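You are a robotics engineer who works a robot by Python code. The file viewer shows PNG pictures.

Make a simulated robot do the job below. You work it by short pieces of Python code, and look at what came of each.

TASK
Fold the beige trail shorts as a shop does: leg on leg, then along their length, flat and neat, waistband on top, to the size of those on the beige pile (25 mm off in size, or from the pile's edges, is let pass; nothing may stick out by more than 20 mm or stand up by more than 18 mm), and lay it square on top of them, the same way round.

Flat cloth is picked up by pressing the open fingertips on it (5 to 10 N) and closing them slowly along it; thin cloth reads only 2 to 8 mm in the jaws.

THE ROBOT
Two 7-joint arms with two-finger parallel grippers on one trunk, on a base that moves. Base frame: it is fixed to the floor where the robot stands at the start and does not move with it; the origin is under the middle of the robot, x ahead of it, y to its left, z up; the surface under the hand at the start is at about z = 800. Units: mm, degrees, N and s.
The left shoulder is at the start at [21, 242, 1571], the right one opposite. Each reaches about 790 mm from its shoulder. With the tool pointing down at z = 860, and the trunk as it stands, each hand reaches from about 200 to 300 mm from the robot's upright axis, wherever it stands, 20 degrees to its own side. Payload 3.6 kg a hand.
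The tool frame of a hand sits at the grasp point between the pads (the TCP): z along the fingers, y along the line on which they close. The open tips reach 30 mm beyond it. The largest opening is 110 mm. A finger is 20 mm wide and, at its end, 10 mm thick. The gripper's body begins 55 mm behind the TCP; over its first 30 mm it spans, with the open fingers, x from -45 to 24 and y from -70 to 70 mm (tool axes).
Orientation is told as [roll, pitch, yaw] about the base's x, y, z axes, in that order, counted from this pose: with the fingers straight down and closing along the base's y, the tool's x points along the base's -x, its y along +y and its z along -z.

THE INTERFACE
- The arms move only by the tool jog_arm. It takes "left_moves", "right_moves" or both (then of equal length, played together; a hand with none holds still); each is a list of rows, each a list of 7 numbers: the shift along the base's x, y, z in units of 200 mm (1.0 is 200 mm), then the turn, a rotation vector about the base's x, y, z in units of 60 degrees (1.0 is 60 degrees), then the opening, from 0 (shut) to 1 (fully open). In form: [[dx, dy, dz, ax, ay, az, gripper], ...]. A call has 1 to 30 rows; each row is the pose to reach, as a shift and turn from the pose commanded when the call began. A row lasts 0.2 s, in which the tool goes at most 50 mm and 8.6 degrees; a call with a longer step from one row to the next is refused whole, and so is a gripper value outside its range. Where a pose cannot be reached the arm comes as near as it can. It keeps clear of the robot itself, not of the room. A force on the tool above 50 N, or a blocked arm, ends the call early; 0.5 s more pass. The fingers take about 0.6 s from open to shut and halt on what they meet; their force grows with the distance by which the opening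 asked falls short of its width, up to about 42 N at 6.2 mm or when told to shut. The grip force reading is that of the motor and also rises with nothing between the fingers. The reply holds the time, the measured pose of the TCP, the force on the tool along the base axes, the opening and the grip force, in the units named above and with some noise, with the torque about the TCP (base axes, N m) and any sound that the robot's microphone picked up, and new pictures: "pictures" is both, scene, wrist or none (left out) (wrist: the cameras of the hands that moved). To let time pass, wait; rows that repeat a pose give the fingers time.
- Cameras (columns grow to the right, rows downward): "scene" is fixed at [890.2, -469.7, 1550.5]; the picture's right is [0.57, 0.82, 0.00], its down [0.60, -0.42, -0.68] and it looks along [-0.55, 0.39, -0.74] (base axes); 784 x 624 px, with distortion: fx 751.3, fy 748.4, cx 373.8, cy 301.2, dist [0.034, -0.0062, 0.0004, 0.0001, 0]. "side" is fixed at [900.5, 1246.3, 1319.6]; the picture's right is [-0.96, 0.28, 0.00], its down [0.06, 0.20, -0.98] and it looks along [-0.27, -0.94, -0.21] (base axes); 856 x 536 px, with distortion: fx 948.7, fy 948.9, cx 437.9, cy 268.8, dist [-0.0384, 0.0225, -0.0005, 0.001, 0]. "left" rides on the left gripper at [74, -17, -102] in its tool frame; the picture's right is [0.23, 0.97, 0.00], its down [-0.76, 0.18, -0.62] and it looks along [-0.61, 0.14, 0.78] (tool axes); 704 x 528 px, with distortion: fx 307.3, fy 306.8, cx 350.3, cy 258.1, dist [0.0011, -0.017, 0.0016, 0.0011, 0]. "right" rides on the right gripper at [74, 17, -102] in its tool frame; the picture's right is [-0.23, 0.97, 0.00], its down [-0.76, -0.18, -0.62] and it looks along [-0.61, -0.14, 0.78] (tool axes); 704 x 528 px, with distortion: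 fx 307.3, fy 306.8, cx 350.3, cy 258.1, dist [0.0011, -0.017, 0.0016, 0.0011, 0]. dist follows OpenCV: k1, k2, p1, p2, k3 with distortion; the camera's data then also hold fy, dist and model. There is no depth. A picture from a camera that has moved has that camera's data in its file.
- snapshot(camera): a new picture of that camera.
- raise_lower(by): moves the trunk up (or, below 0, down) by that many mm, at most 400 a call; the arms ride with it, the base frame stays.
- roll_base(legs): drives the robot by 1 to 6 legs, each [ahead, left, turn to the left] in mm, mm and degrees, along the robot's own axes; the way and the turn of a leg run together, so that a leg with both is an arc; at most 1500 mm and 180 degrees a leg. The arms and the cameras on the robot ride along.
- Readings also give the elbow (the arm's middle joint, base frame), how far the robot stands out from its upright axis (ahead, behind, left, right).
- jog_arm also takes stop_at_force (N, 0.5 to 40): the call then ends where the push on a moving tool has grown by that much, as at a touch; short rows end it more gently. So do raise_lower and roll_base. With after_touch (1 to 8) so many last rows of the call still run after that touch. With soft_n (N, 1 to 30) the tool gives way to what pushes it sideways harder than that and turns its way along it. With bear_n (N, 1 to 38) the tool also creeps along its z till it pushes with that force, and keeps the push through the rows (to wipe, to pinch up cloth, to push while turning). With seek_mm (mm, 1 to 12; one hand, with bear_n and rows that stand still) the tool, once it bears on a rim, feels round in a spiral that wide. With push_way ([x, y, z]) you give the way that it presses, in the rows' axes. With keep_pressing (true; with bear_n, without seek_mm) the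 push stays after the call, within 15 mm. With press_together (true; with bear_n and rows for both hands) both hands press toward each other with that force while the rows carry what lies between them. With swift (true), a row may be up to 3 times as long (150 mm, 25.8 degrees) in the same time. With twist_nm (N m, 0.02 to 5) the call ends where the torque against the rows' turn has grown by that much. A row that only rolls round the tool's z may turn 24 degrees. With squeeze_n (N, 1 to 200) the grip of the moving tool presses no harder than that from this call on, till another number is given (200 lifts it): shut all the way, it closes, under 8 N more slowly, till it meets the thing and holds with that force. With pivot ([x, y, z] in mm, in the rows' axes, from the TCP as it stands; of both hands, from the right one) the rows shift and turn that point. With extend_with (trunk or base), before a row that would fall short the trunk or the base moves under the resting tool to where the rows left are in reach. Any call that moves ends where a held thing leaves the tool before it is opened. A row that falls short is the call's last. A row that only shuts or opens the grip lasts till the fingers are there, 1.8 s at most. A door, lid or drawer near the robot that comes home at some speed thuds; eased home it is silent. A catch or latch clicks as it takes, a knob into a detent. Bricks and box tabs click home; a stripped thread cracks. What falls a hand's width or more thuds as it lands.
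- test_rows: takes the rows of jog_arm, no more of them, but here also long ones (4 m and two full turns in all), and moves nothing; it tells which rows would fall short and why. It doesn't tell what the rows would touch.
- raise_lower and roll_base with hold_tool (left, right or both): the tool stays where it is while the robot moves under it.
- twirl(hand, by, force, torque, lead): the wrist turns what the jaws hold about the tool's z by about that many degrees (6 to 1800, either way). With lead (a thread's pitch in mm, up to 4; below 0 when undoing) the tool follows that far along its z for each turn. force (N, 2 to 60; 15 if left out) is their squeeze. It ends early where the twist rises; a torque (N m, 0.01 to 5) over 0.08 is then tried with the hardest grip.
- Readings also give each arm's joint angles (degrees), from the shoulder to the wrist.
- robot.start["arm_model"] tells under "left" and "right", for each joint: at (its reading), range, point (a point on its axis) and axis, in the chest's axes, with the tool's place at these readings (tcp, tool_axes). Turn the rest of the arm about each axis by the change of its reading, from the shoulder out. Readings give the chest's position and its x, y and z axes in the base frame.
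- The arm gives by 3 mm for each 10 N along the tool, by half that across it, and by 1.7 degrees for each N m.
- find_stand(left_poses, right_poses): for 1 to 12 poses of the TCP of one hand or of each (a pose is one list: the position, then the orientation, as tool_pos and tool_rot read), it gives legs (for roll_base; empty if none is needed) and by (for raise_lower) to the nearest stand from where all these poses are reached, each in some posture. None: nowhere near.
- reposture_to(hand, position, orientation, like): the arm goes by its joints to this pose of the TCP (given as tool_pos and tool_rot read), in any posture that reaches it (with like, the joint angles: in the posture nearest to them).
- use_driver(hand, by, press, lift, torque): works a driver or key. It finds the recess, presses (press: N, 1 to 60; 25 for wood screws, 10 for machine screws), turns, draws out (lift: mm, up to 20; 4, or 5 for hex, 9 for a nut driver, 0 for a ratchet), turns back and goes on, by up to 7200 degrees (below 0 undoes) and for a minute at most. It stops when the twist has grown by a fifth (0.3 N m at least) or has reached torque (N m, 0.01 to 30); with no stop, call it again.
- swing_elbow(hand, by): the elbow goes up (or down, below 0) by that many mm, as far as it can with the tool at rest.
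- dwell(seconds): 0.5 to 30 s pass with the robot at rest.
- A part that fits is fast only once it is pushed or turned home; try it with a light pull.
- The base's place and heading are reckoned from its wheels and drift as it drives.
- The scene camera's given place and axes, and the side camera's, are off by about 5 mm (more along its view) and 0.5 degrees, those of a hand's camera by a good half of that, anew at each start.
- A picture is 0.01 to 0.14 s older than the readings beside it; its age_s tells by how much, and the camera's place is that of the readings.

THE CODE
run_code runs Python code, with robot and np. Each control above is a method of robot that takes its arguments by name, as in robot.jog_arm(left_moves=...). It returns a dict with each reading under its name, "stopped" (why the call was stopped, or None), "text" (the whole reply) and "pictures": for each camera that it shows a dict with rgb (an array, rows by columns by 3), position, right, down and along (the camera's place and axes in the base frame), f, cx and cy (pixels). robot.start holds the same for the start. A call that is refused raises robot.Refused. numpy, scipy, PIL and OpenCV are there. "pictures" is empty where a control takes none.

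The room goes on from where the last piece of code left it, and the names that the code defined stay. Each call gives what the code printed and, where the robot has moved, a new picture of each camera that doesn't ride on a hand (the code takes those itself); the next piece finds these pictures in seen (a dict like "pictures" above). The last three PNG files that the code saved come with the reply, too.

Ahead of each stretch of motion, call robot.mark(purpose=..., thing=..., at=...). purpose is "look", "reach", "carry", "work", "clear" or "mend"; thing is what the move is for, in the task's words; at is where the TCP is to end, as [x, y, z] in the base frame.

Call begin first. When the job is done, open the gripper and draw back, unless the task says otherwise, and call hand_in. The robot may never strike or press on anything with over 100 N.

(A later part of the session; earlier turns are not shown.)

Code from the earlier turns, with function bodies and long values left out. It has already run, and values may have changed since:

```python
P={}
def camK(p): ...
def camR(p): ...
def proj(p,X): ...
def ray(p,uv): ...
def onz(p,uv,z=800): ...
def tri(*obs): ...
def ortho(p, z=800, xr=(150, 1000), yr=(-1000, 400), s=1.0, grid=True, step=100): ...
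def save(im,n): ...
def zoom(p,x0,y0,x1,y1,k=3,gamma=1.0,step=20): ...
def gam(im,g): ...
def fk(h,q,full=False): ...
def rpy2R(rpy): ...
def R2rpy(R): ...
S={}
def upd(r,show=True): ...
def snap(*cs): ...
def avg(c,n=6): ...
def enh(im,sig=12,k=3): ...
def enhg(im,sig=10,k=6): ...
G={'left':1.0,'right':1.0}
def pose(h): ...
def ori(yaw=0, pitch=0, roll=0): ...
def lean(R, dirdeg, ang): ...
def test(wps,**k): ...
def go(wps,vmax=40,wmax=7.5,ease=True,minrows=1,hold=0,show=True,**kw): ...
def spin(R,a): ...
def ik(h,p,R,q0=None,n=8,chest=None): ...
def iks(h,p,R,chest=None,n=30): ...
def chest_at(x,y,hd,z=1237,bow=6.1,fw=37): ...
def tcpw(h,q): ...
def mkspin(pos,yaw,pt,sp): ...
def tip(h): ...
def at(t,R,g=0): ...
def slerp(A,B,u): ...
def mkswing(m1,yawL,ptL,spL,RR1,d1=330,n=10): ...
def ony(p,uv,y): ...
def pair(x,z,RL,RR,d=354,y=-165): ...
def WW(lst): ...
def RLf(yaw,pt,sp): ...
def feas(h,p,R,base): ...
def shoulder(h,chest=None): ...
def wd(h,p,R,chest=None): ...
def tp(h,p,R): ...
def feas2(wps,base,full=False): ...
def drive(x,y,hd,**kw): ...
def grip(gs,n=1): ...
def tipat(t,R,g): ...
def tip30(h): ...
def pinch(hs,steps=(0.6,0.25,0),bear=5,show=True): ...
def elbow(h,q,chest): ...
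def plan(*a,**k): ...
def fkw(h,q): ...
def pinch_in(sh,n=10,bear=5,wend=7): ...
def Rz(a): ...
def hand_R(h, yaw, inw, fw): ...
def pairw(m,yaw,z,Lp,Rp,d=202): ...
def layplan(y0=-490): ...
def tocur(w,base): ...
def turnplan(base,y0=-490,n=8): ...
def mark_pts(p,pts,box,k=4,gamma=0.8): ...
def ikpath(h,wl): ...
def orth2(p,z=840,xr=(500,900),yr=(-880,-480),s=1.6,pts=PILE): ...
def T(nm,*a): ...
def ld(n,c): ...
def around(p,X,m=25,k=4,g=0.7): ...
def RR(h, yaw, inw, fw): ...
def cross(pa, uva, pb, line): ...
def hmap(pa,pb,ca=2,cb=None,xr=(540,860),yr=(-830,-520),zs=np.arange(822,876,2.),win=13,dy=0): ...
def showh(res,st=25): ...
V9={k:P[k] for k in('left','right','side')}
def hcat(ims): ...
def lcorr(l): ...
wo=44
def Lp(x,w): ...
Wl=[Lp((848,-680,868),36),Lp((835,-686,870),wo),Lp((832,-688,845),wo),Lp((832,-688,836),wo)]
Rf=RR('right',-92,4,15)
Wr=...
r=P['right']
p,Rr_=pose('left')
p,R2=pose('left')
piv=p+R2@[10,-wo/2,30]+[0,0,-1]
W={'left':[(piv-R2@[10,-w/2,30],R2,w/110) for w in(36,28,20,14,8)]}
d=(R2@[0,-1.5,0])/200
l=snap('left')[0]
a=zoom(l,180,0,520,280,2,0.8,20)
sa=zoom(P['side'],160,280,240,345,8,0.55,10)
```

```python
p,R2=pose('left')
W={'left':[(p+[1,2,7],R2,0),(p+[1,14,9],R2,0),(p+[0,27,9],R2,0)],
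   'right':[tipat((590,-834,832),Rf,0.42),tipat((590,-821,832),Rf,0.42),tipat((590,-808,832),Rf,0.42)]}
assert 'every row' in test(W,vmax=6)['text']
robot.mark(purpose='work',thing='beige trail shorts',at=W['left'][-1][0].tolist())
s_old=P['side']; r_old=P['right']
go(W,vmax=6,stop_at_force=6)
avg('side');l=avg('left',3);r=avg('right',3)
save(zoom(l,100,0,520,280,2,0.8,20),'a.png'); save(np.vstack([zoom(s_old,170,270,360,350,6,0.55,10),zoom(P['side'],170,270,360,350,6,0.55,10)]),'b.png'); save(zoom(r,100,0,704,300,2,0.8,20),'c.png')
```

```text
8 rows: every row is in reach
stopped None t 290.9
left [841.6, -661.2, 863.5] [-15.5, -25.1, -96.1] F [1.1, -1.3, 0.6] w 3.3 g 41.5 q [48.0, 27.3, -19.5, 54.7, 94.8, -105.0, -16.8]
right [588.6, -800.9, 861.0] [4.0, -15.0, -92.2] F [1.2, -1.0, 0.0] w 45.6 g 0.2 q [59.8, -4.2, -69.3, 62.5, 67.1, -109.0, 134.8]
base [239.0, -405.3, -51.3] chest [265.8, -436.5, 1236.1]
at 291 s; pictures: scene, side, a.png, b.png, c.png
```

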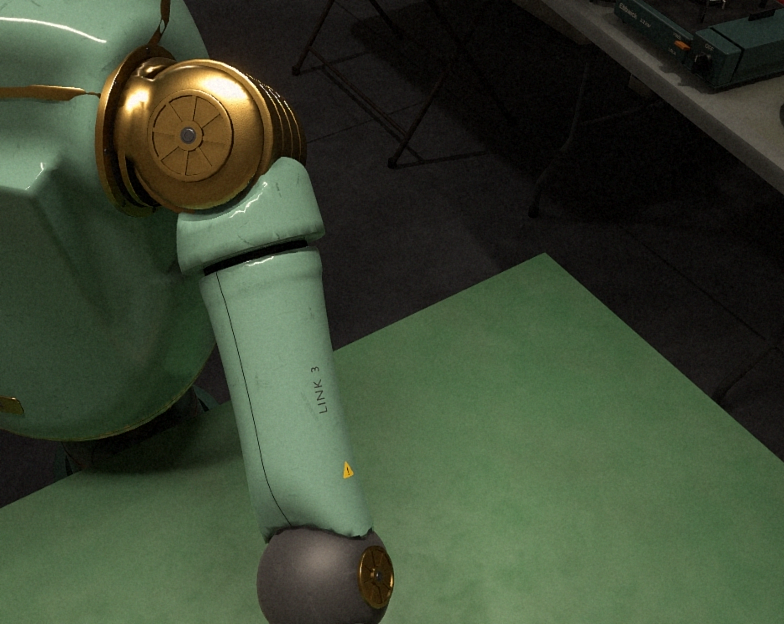

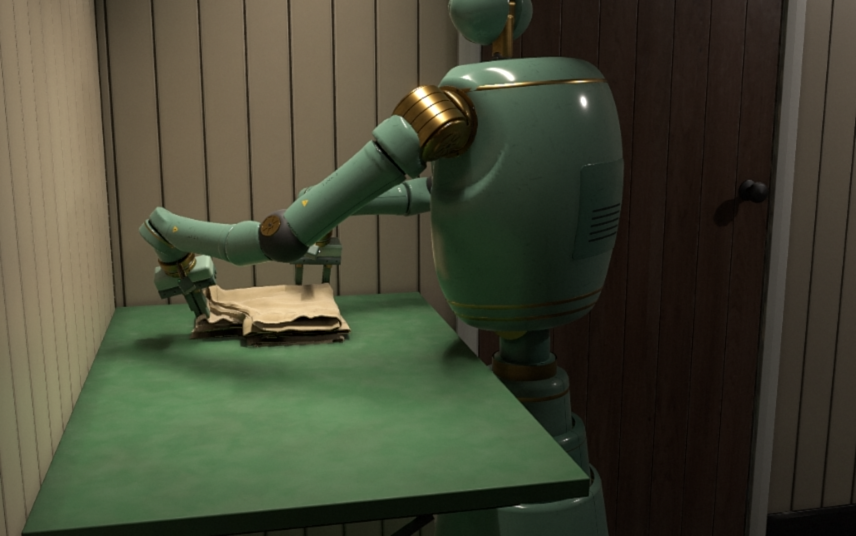

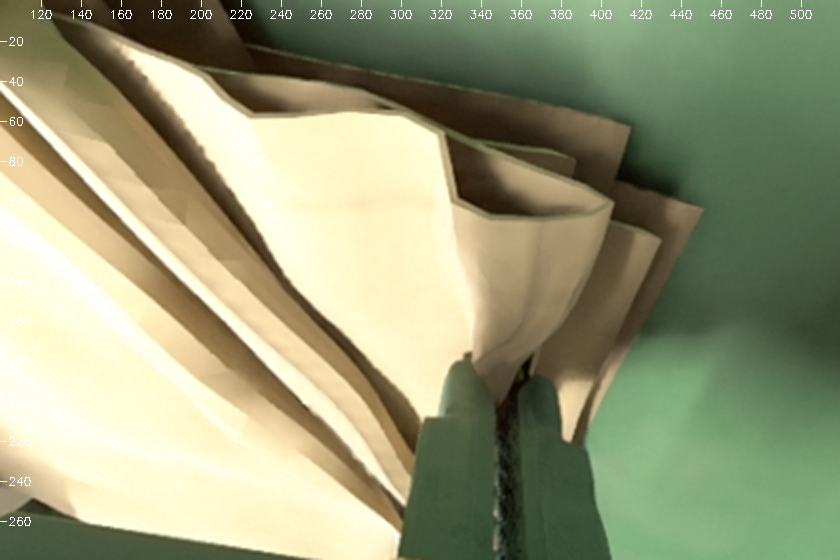

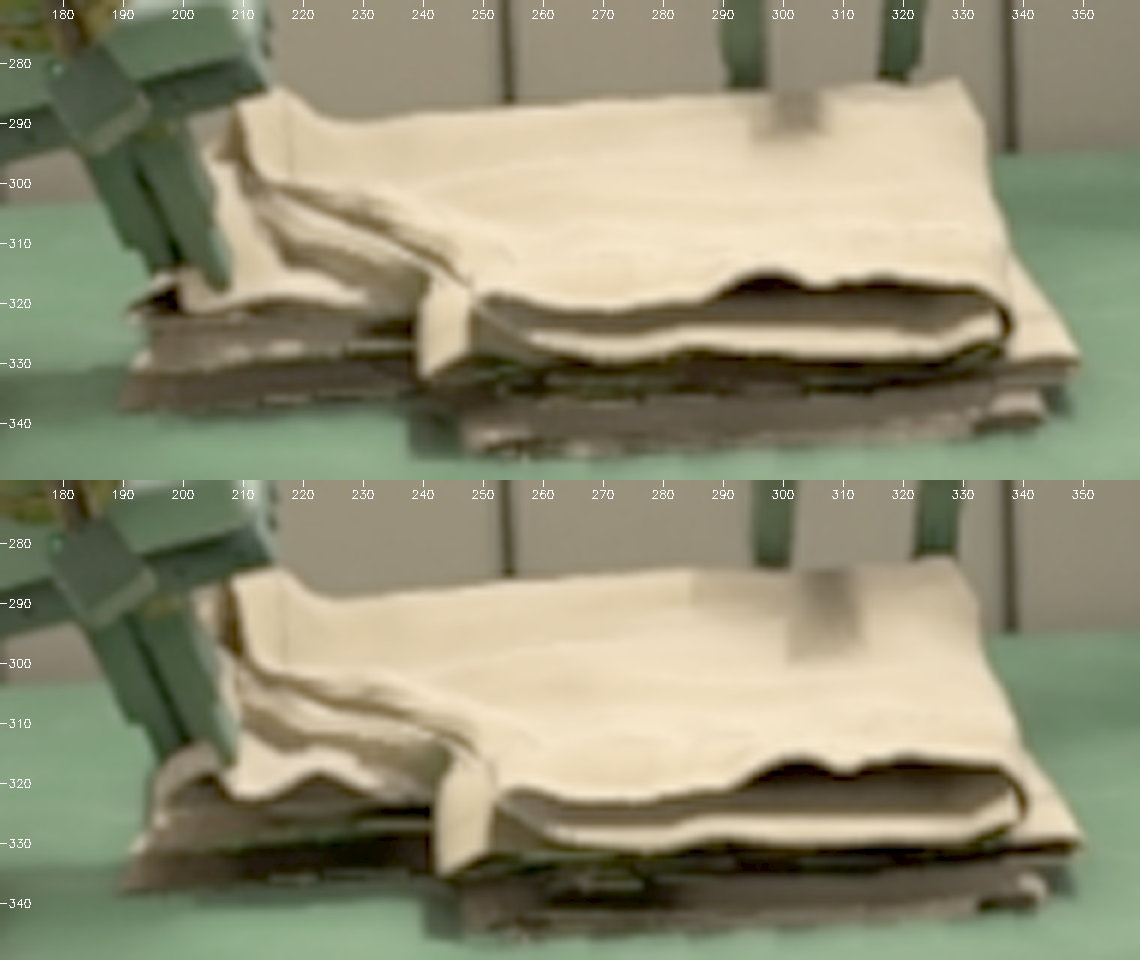

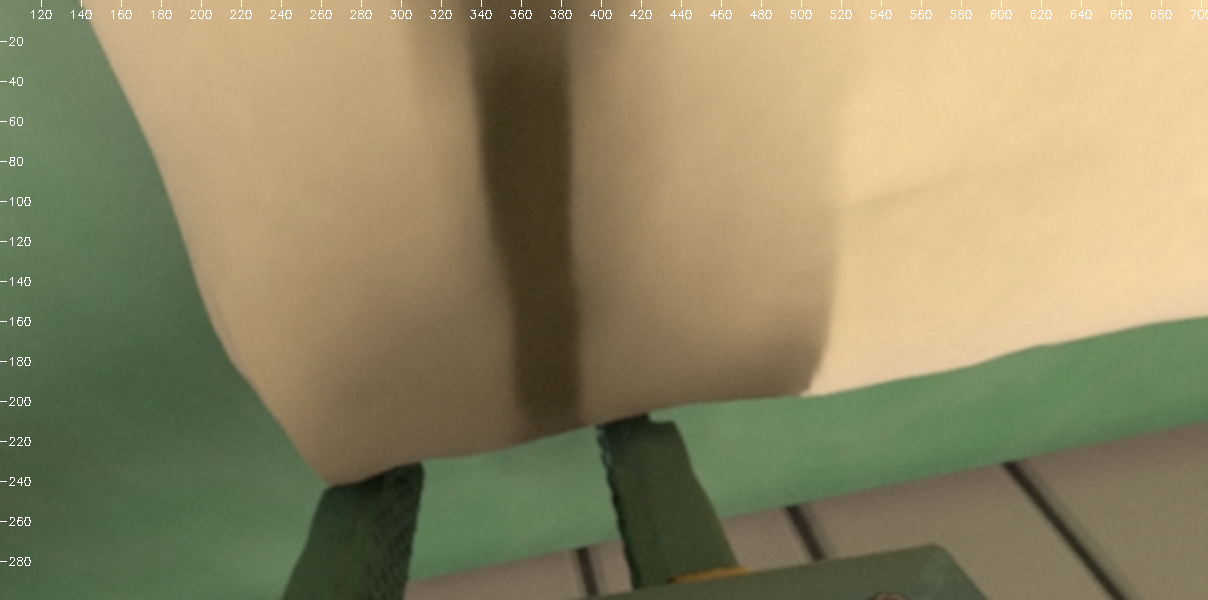

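```python
r=P['right']; l=P['left']
print([onz(r,uv,z).round().tolist() for uv,z in[((265,242),846),((320,229),842),((400,212),842),((450,201),842),((500,197),842),((580,182),842),((660,163),842),((700,157),842)]])
print([onz(r_old,uv,z).round().tolist() for uv,z in[((232,201),846),((300,194),842),((400,167),842),((500,141),842),((580,124),842),((660,115),842),((700,112),842)]])
lc=lcorr(l)
print('hem',[onz(lc,uv,z).round().tolist() for uv,z in[((405,101),838),((320,64),835),((205,35),832)]])
print('pile',[onz(lc,uv,z).round().tolist() for uv,z in[((386,79),820),((429,119),818),((414,63),812),((450,103),810)]])
```

```text
[[[549.0, -799.0, 846.0]], [[574.0, -804.0, 842.0]], [[612.0, -807.0, 842.0]], [[635.0, -808.0, 842.0]], [[658.0, -814.0, 842.0]], [[694.0, -817.0, 842.0]], [[730.0, -818.0, 842.0]], [[751.0, -821.0, 842.0]]]
[[[555.0, -809.0, 846.0]], [[580.0, -818.0, 842.0]], [[621.0, -819.0, 842.0]], [[661.0, -819.0, 842.0]], [[691.0, -822.0, 842.0]], [[724.0, -827.0, 842.0]], [[742.0, -830.0, 842.0]]]
hem [[[853.0, -615.0, 838.0]], [[823.0, -610.0, 835.0]], [[778.0, -609.0, 832.0]]]
pile [[[842.0, -620.0, 820.0]], [[860.0, -633.0, 818.0]], [[850.0, -617.0, 812.0]], [[866.0, -630.0, 810.0]]]
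at 291 s; pictures: none, as the robot has not moved
```

```python
robot.mark(purpose='clear',thing='beige trail shorts',at=[790,-570,985])
grip({'left':0.13})
p,R2=pose('left'); tr=tip30('right')
W={'left':[(p+[12,0,0],R2,0.24),(p+[30,0,4],R2,0.26),(p+[30,15,55],R2,0.26),((790,-575,985),RR('left',-97,4,6),0.3)],
   'right':[tipat(tr+[0,-10,0],Rf,0.42),tipat(tr+[0,-24,8],Rf,0.42),tipat(tr+[-3,-16,65],RR('right',-85,4,12),0.4),((555,-590,995),RR('right',-66,4,3),0.3)]}
t=test(W,vmax=25)['text']; ikpath('right',W['right'])
if 'every row' in t:
    go({h:v[:2] for h,v in W.items()},vmax=10,ease=False,show=False); go({h:v[2:] for h,v in W.items()},vmax=35)
    avg('side');l=avg('left',5);r=avg('right',5); V11={k:P[k] for k in('left','right','side')}
    save(np.vstack([zoom(V9['side'],180,270,360,355,6,0.6,10),zoom(P['side'],180,270,360,355,6,0.6,10)]),'a.png')
    save(hcat([zoom(l,20,0,460,300,2,1.4,40),zoom(r,320,0,660,300,2,0.9,40)]),'b.png')
    save(np.hstack([orth2(l,835),orth2(r,830)]),'c.png')
```

```text
16 rows: every row is in reach
right [ 589. -811.  861.] 0.0 [  60.   -4.  -69.   61.   67. -107.  133.] [ 288. -772. 1061.] 547
right [ 589. -825.  869.] 0.0 [  62.   -3.  -68.   60.   68. -107.  131.] [ 288. -780. 1070.] 548
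right [ 585. -818.  926.] 0.0 [  66.   -1.  -66.   68.   80. -119.  132.] [ 287. -797. 1089.] 529
right [ 555 -590  995] 0.0 [  77.  -10.  -83.   93.  110. -126.  158.] [ 334. -774. 1139.] 456
stopped None t 296.8
left [790.4, -575.3, 984.9] [-3.3, -6.3, -97.2] F [0.8, 0.5, 0.3] w 32.4 g 0.1 q [48.6, 50.0, -34.7, 100.9, 115.2, -129.7, 34.1]
right [554.7, -590.0, 994.7] [2.6, -4.7, -66.2] F [0.2, -0.1, 0.5] w 33.6 g 0.1 q [72.9, -10.3, -79.7, 93.5, 109.8, -131.5, 160.2]
base [239.0, -405.3, -51.3] chest [265.9, -436.5, 1237.2]
at 297 s; pictures: scene, side, a.png, b.png, c.png
```

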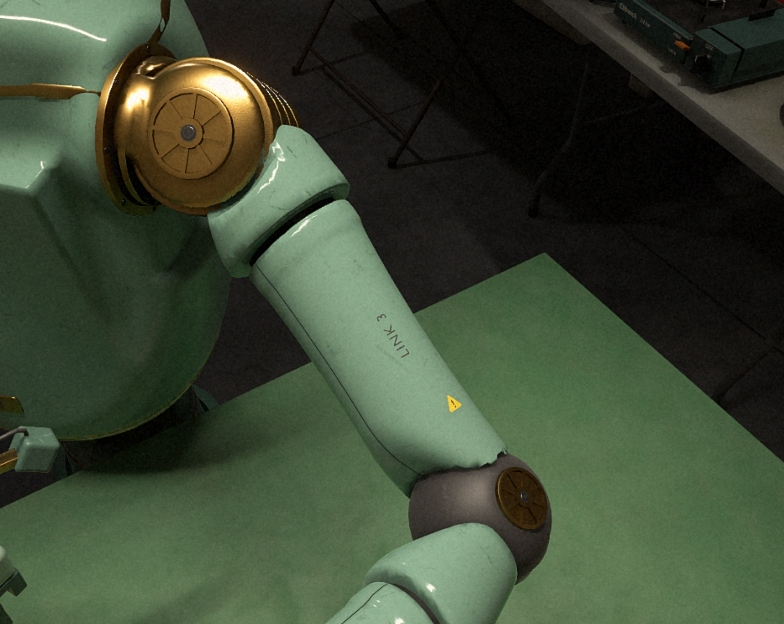

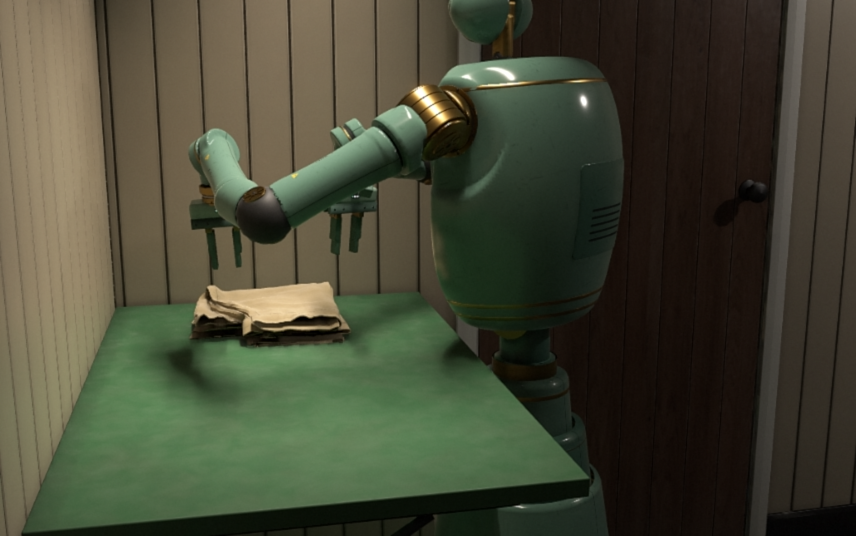

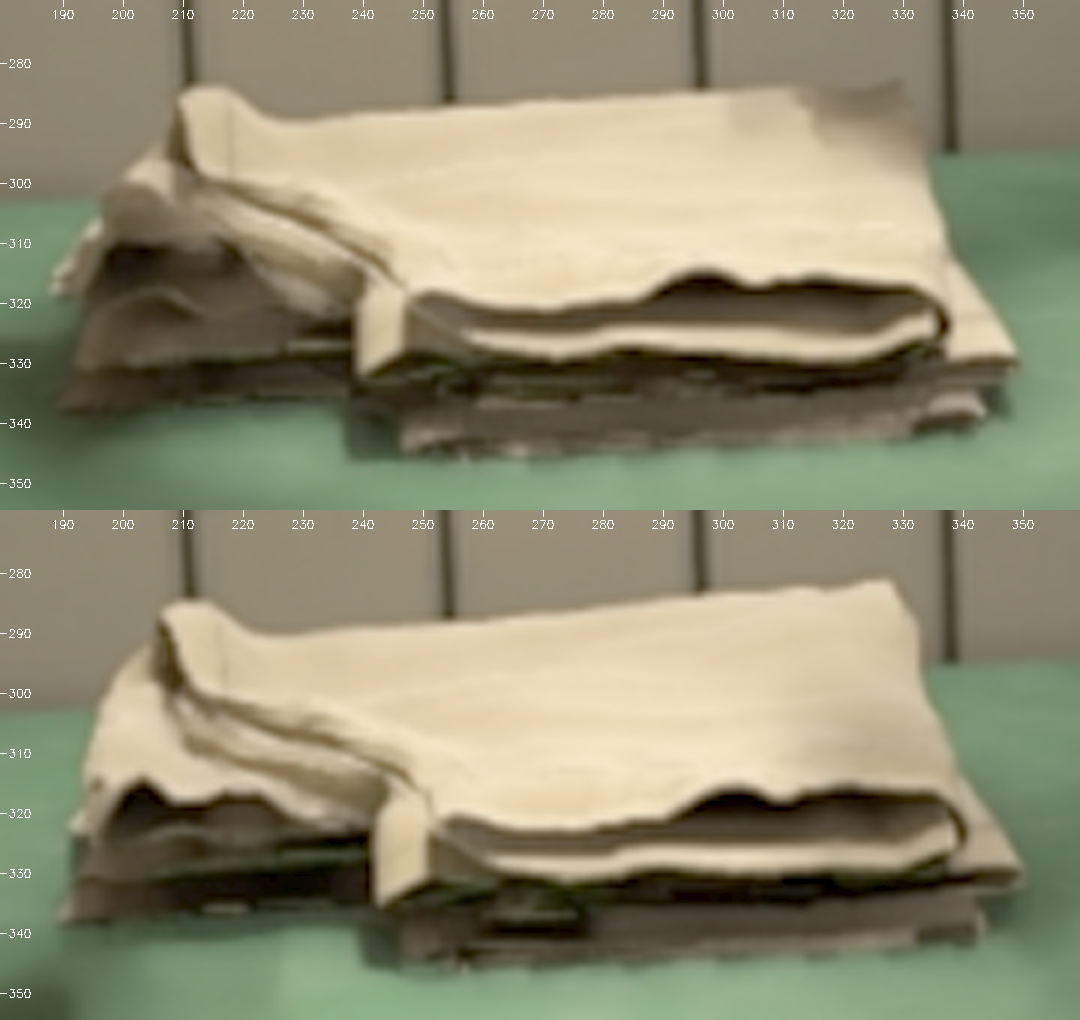

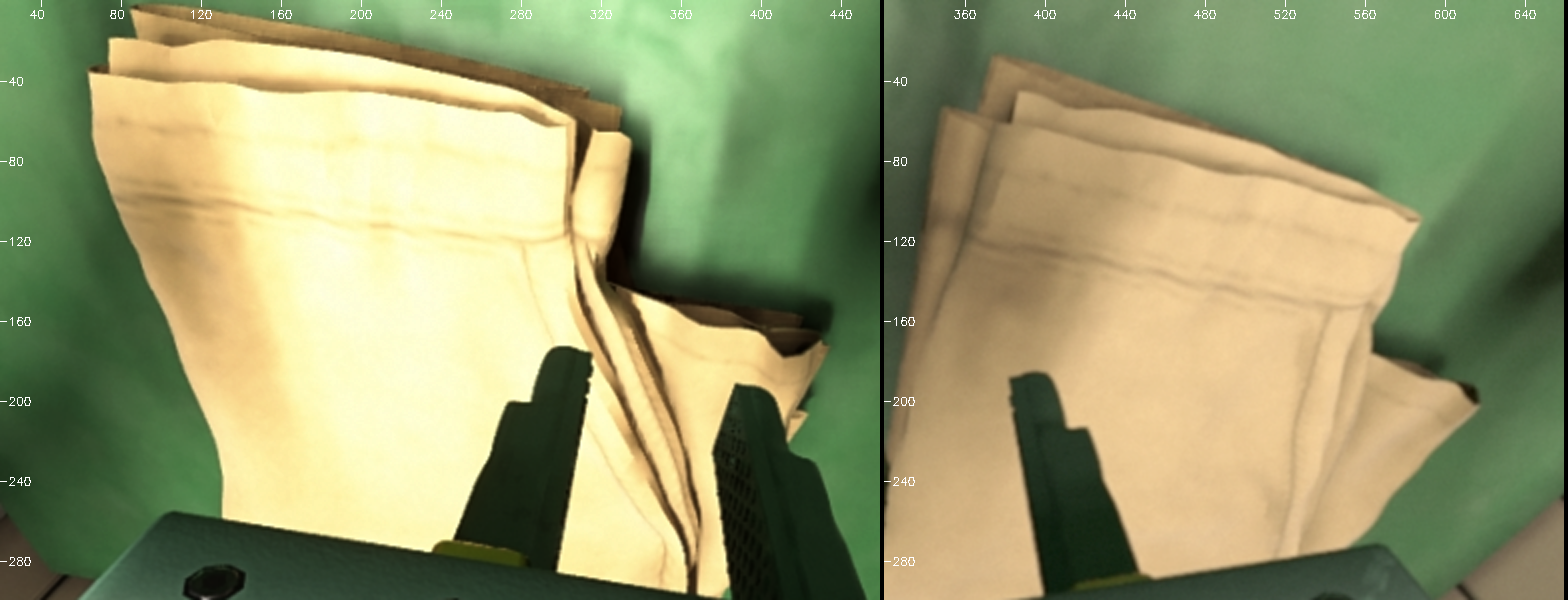

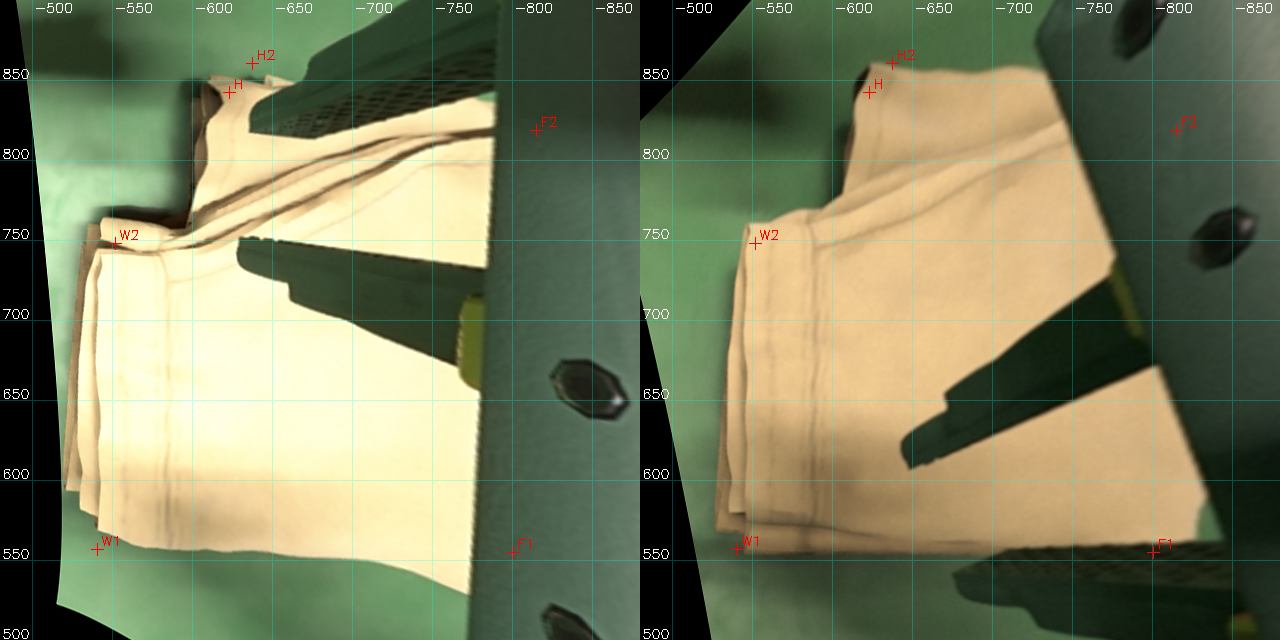

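```python
Rl=RR('left',-92,9,1); Rr=RR('right',-84,9,1)
W={'left':[tipat((748,-520,885),RR('left',-94,8,3),0.1),tipat((736,-510,850),Rl,0.08),tipat((735,-512,827),Rl,0.08)],
   'right':[tipat((578,-520,885),RR('right',-76,8,2),0.1),tipat((588,-505,850),Rr,0.08),tipat((588,-506,823),Rr,0.08)]}
W2={'left':[tipat((735,-535,828),Rl,0.08),tipat((735,-557,831),Rl,0.08)],'right':[tipat((588,-526,824),Rr,0.08),tipat((588,-545,826),Rr,0.08)]}
t=test({h:W[h]+W2[h] for h in W},vmax=25)['text']
if 'every row' in t:
    robot.mark(purpose='reach',thing='beige trail shorts',at=W['left'][-1][0].tolist())
    go(W,vmax=25,show=False)
    robot.mark(purpose='work',thing='beige trail shorts',at=W2['left'][-1][0].tolist())
    go(W2,vmax=8,stop_at_force=4)
    avg('side');l=avg('left',3);r=avg('right',3)
    save(zoom(P['side'],180,270,360,355,6,0.6,10),'a.png');save(hcat([zoom(l,0,80,460,320,2,1.0,40),zoom(r,240,100,704,340,2,0.8,40)]),'b.png')
```

```text
11 rows: every row is in reach
stopped None t 301.3
left [740.1, -556.4, 860.5] [-9.3, -0.8, -91.9] F [0.8, 1.9, 0.3] w 7.8 g 0.1 q [33.1, 43.8, -34.6, 98.0, 100.6, -120.1, 31.7]
right [583.9, -543.8, 855.5] [8.7, -2.3, -84.4] F [0.2, 0.3, 0.5] w 9.0 g 0.0 q [55.3, -15.9, -87.5, 76.9, 75.5, -106.2, 157.2]
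base [239.0, -405.3, -51.3] chest [265.9, -436.2, 1236.7]
at 301 s; pictures: scene, side, a.png, b.png
```

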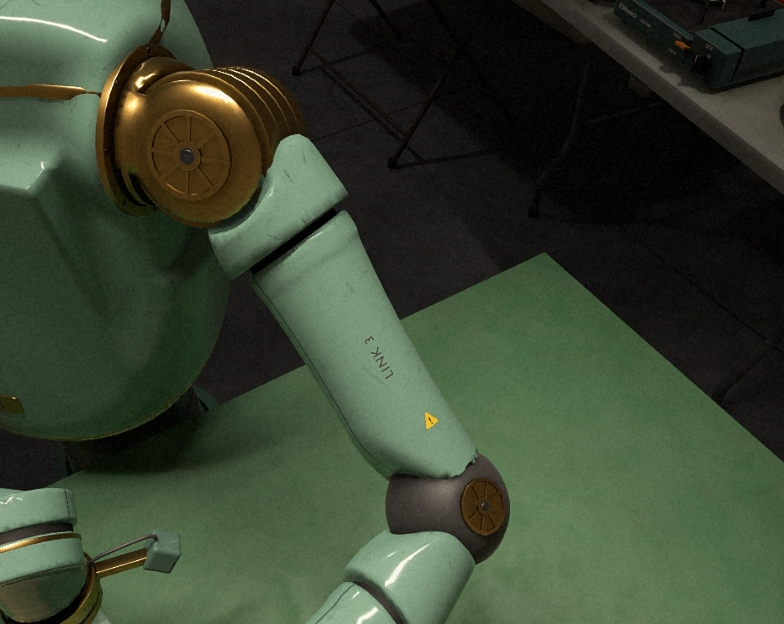

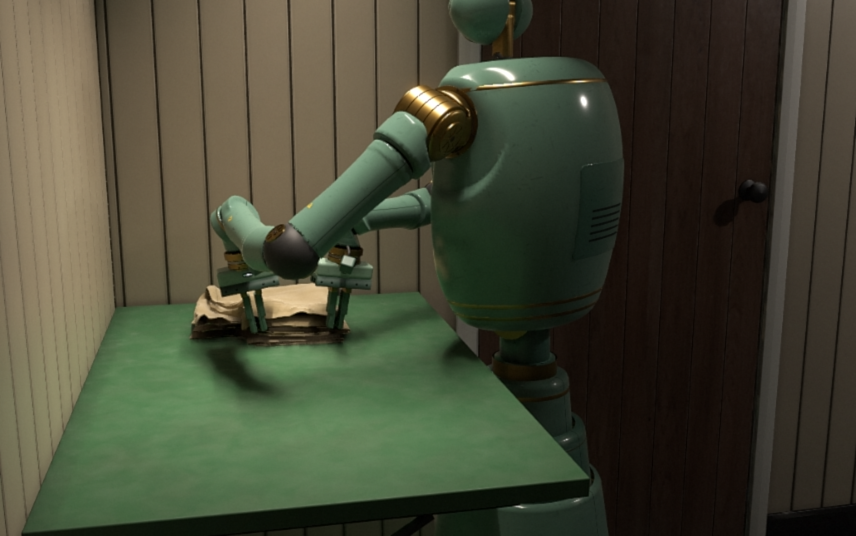

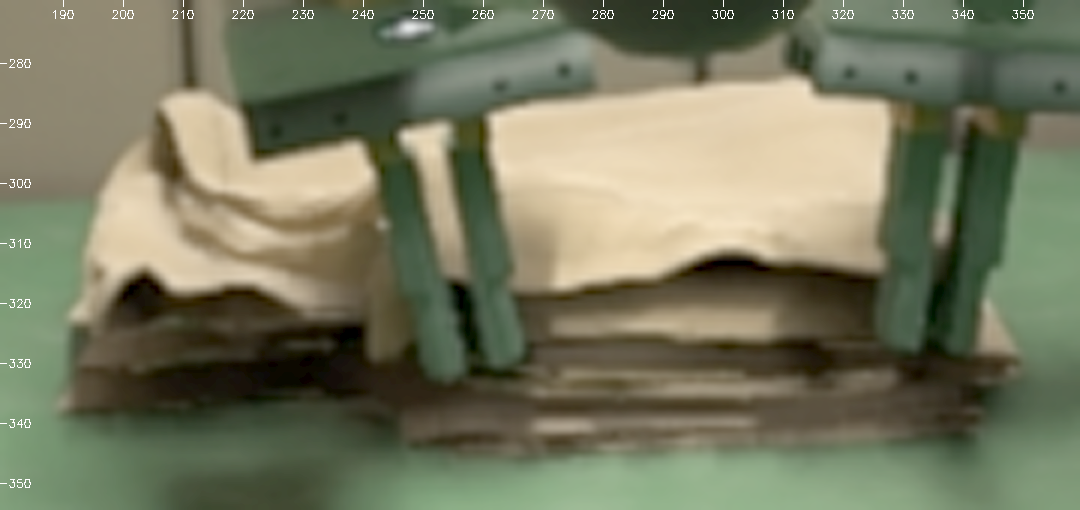

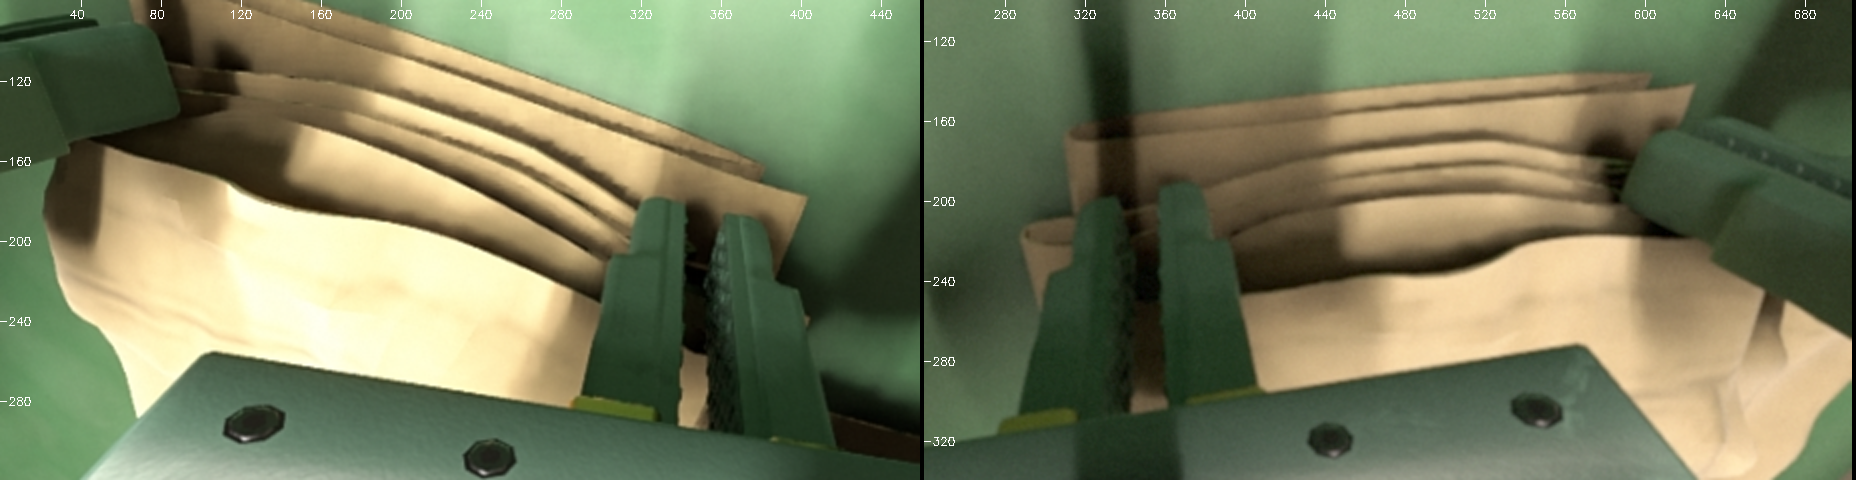

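```python
W={'left':[tipat((735,-540,832),Rl,0.08),tipat((737,-522,840),Rl,0.08),tipat((745,-520,885),Rl,0.15),((795,-572,1025),RR('left',-97,4,7),0.5)],
   'right':[tipat((588,-530,827),Rr,0.08),tipat((587,-514,836),Rr,0.08),tipat((582,-516,885),RR('right',-76,8,2),0.15),((550,-595,1025),RR('right',-66,4,3),0.5)]}
t=test(W,vmax=28)['text']
if 'every row' in t:
    robot.mark(purpose='clear',thing='beige trail shorts',at=[795,-572,1025])
    go(W,vmax=28)
    avg('side');l=avg('left',8);r=avg('right',8); V12={k:P[k] for k in('left','right','side')}
    save(np.vstack([zoom(V11['side'],180,270,360,355,6,0.6,10),zoom(P['side'],180,270,360,355,6,0.6,10)]),'a.png')
    save(hcat([zoom(l,20,0,460,300,2,1.4,40),zoom(r,320,0,660,300,2,0.9,40)]),'b.png')
    save(np.hstack([orth2(l,835),orth2(r,830)]),'c.png')
```

```text
10 rows: every row is in reach
stopped None t 303.7
left [795.0, -572.5, 1024.8] [-3.1, -7.4, -96.9] F [0.7, 0.9, 0.5] w 55.5 g 0.1 q [54.0, 52.4, -35.4, 102.1, 122.8, -133.6, 38.6]
right [550.1, -595.9, 1025.3] [2.3, -4.5, -66.3] F [0.3, 0.1, 0.5] w 54.9 g 0.0 q [81.7, -8.8, -81.4, 95.3, 116.5, -127.2, 160.8]
base [239.0, -405.3, -51.3] chest [266.1, -436.3, 1235.7]
at 304 s; pictures: scene, side, a.png, b.png, c.png
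```

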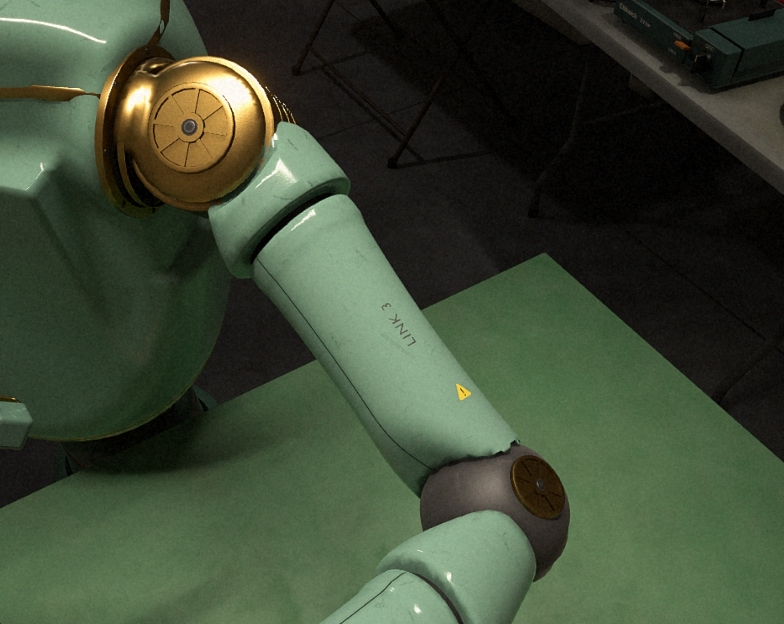

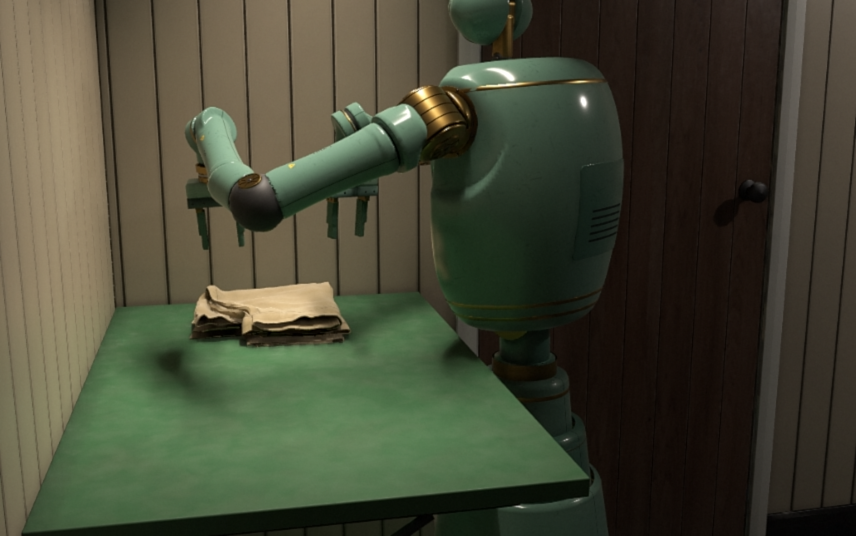

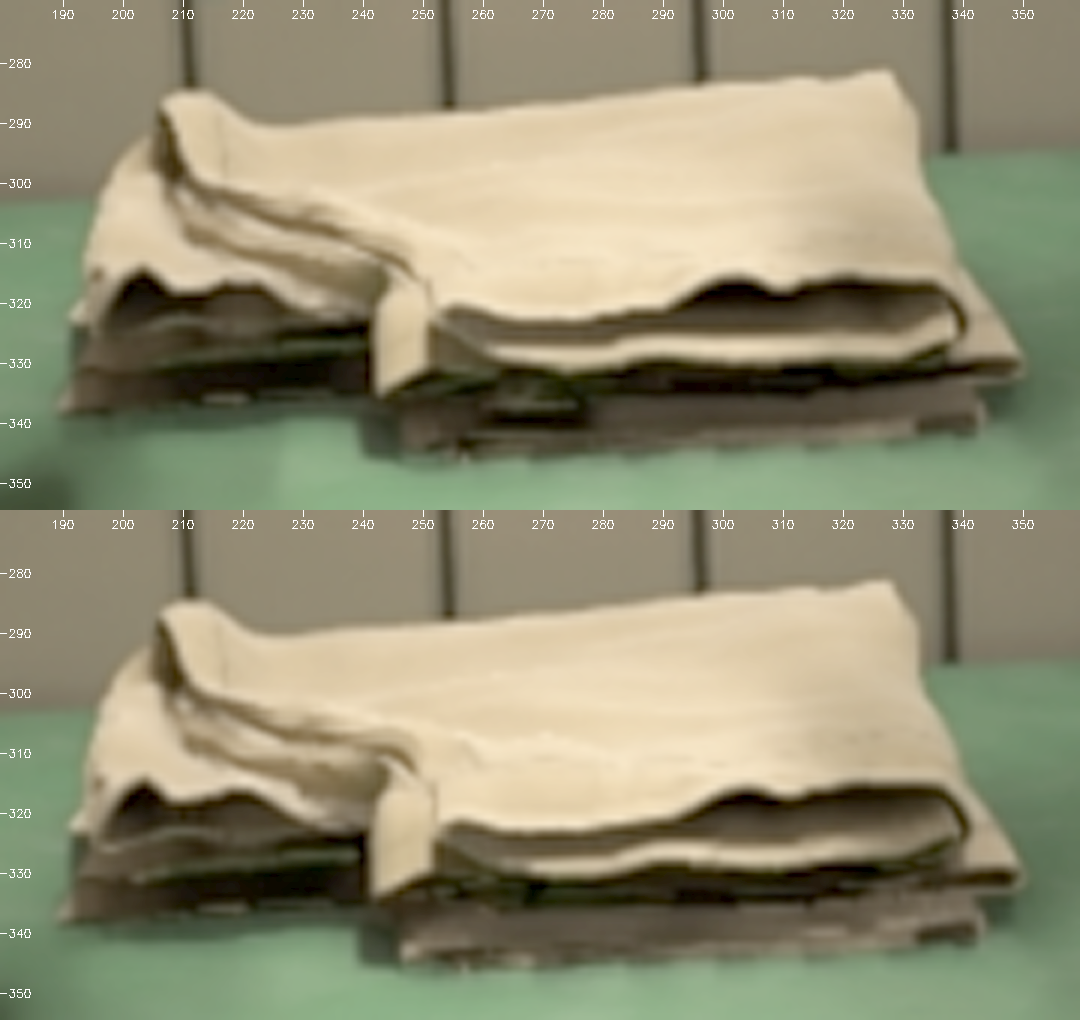

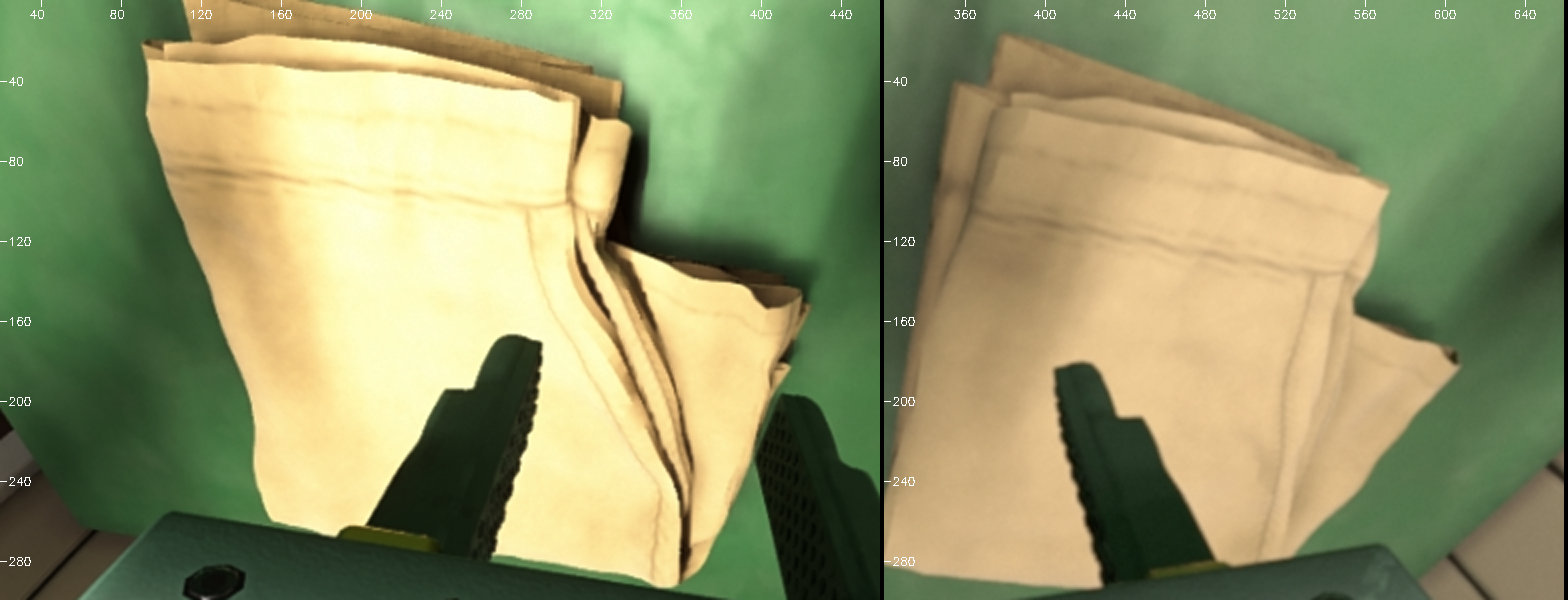

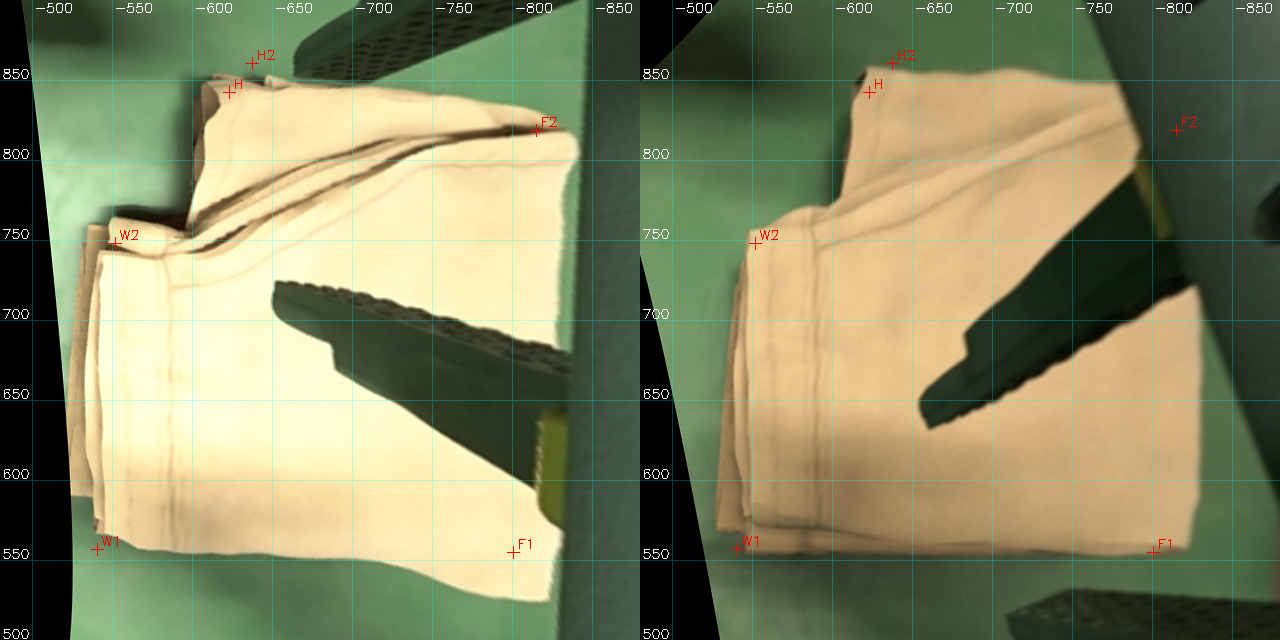

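```python
l,r,s=V12['left'],V12['right'],V12['side']
T('side corner',(l,(355,292)),(s,np.array((211,284.5))+[3,-1]))
T('centre corner',(l,(155,260)),(s,np.array((328,281.5))+[3,-1]))
res=hmap(l,r,dy=-3,win=10); xs,ys,Z,C=res; m=(C>0.5)[110:270,40:260]; print(np.percentile(Z[110:270,40:260][m],[10,25,50,75,90]),m.mean())
Rl=RR('left',-92,0,27); Rr=RR('right',-25,3,2)
W={'left':[((805,-720,950),RR('left',-93,1,20),0.1),tipat((808,-803,885),Rl,0.06),tipat((808,-803,844),Rl,0.06)],
   'right':[((560,-720,965),RR('right',-42,3,2),0.1),tipat((566,-785,885),Rr,0.06),tipat((566,-785,838),Rr,0.06)]}
test(W); ikpath('right',W['right']); print([wd('left',*w[:2]) for w in W['left']])
```

```text
side corner (array([ 810.4, -798.1,  865.4]), [array([-0.3, -0.1]), array([-0.1, -0. ])])
centre corner (array([ 554.5, -787.4,  861.2]), [array([ 3. , -1.3]), array([ 1.2, -1.3])])
[842. 852. 854. 856. 858.] 0.3244034090909091
10 rows: every row is in reach
right [ 560 -720  965] 0.0 [  71.    2.  -73.   86.  103. -125.  111.] [ 282. -816. 1110.] 480
right [ 564. -784.  915.] 0.0 [  66.    4.  -71.   75.   92. -116.   75.] [ 267. -814. 1086.] 513
right [ 564. -784.  868.] 0.0 [  62.    3.  -72.   69.   85. -108.   69.] [ 264. -801. 1067.] 527
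[505, 552, 565]
at 304 s; pictures: scene, side
```

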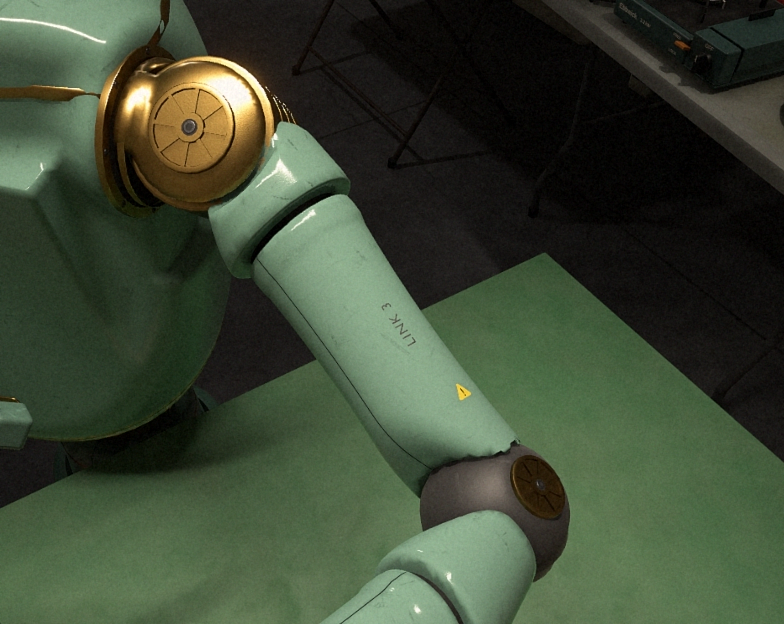

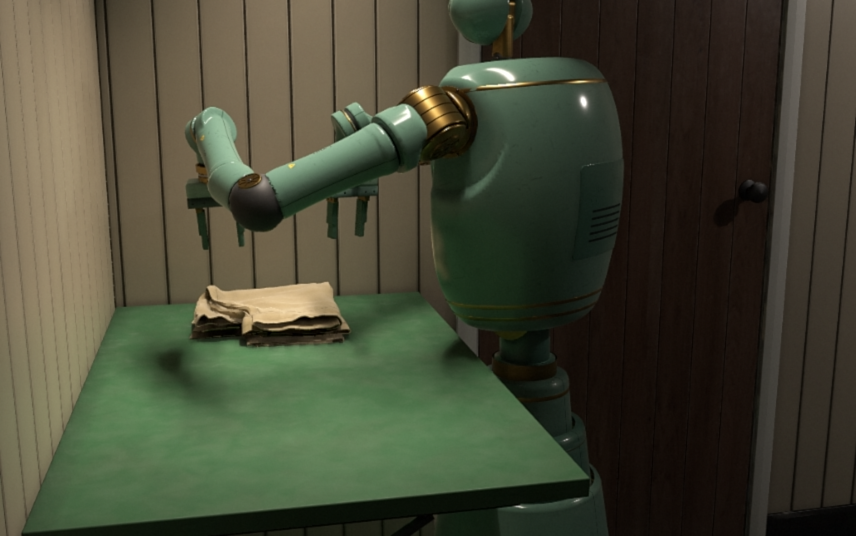

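```python
Rl=RR('left',-92,0,21); Rr=RR('right',-15,3,2)
W={'left':[((805,-720,950),RR('left',-93,1,16),0.1),tipat((808,-801,885),Rl,0.06),tipat((808,-801,848),Rl,0.06)],
   'right':[((560,-720,965),RR('right',-40,3,2),0.1),tipat((566,-785,885),Rr,0.06),tipat((566,-785,843),Rr,0.06)]}
assert 'every row' in test(W,vmax=30)['text']
robot.mark(purpose='work',thing='beige trail shorts',at=W['left'][-1][0].tolist())
go(W,vmax=30)
upd(robot.jog_arm(left_moves=[[0,0,0,0,0,0,0.06]]*6,right_moves=[[0,0,0,0,0,0,0.06]]*6,bear_n=7,pictures='none'))
print(tip30('left'),tip30('right'),S['right_elbow'])
avg('side');l=avg('left',3);r=avg('right',3)
save(zoom(P['side'],180,270,360,355,6,0.6,10),'a.png');save(hcat([zoom(l,160,40,520,300,2,1.0,40),zoom(r,160,40,520,300,2,0.7,40)]),'b.png')
```

```text
14 rows: every row is in reach
stopped None t 307.1
left [807.9, -790.3, 876.0] [-0.1, -20.9, -92.2] F [1.2, 0.2, 1.2] w 6.0 g 0.0 q [59.0, 13.1, -32.8, 47.0, 68.8, -87.6, -3.3]
right [564.2, -783.3, 872.5] [-1.2, -3.1, -14.4] F [0.2, -0.1, 1.0] w 5.7 g 0.0 q [58.2, 0.8, -64.0, 69.9, 81.5, -114.6, 58.6]
base [239.0, -405.3, -51.3] chest [265.9, -436.5, 1236.0]
stopped None t 308.7
left [807.3, -793.0, 869.3] [-0.1, -20.9, -92.2] F [1.6, 0.5, 1.1] w 6.0 g 0.1 q [59.5, 12.2, -33.0, 44.5, 68.1, -85.6, -4.9]
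right [565.0, -783.6, 866.2] [-1.2, -3.2, -14.5] F [-0.1, -0.2, 1.9] w 5.7 g 0.0 q [57.9, 0.5, -64.2, 68.7, 80.3, -113.2, 57.3]
base [239.0, -405.3, -51.3] chest [265.8, -436.4, 1235.9]
[ 806.8 -803.7  841.3] [ 566.5 -784.6  836.3] [266.1, -784.7, 1050.8]
at 309 s; pictures: scene, side, a.png, b.png
```

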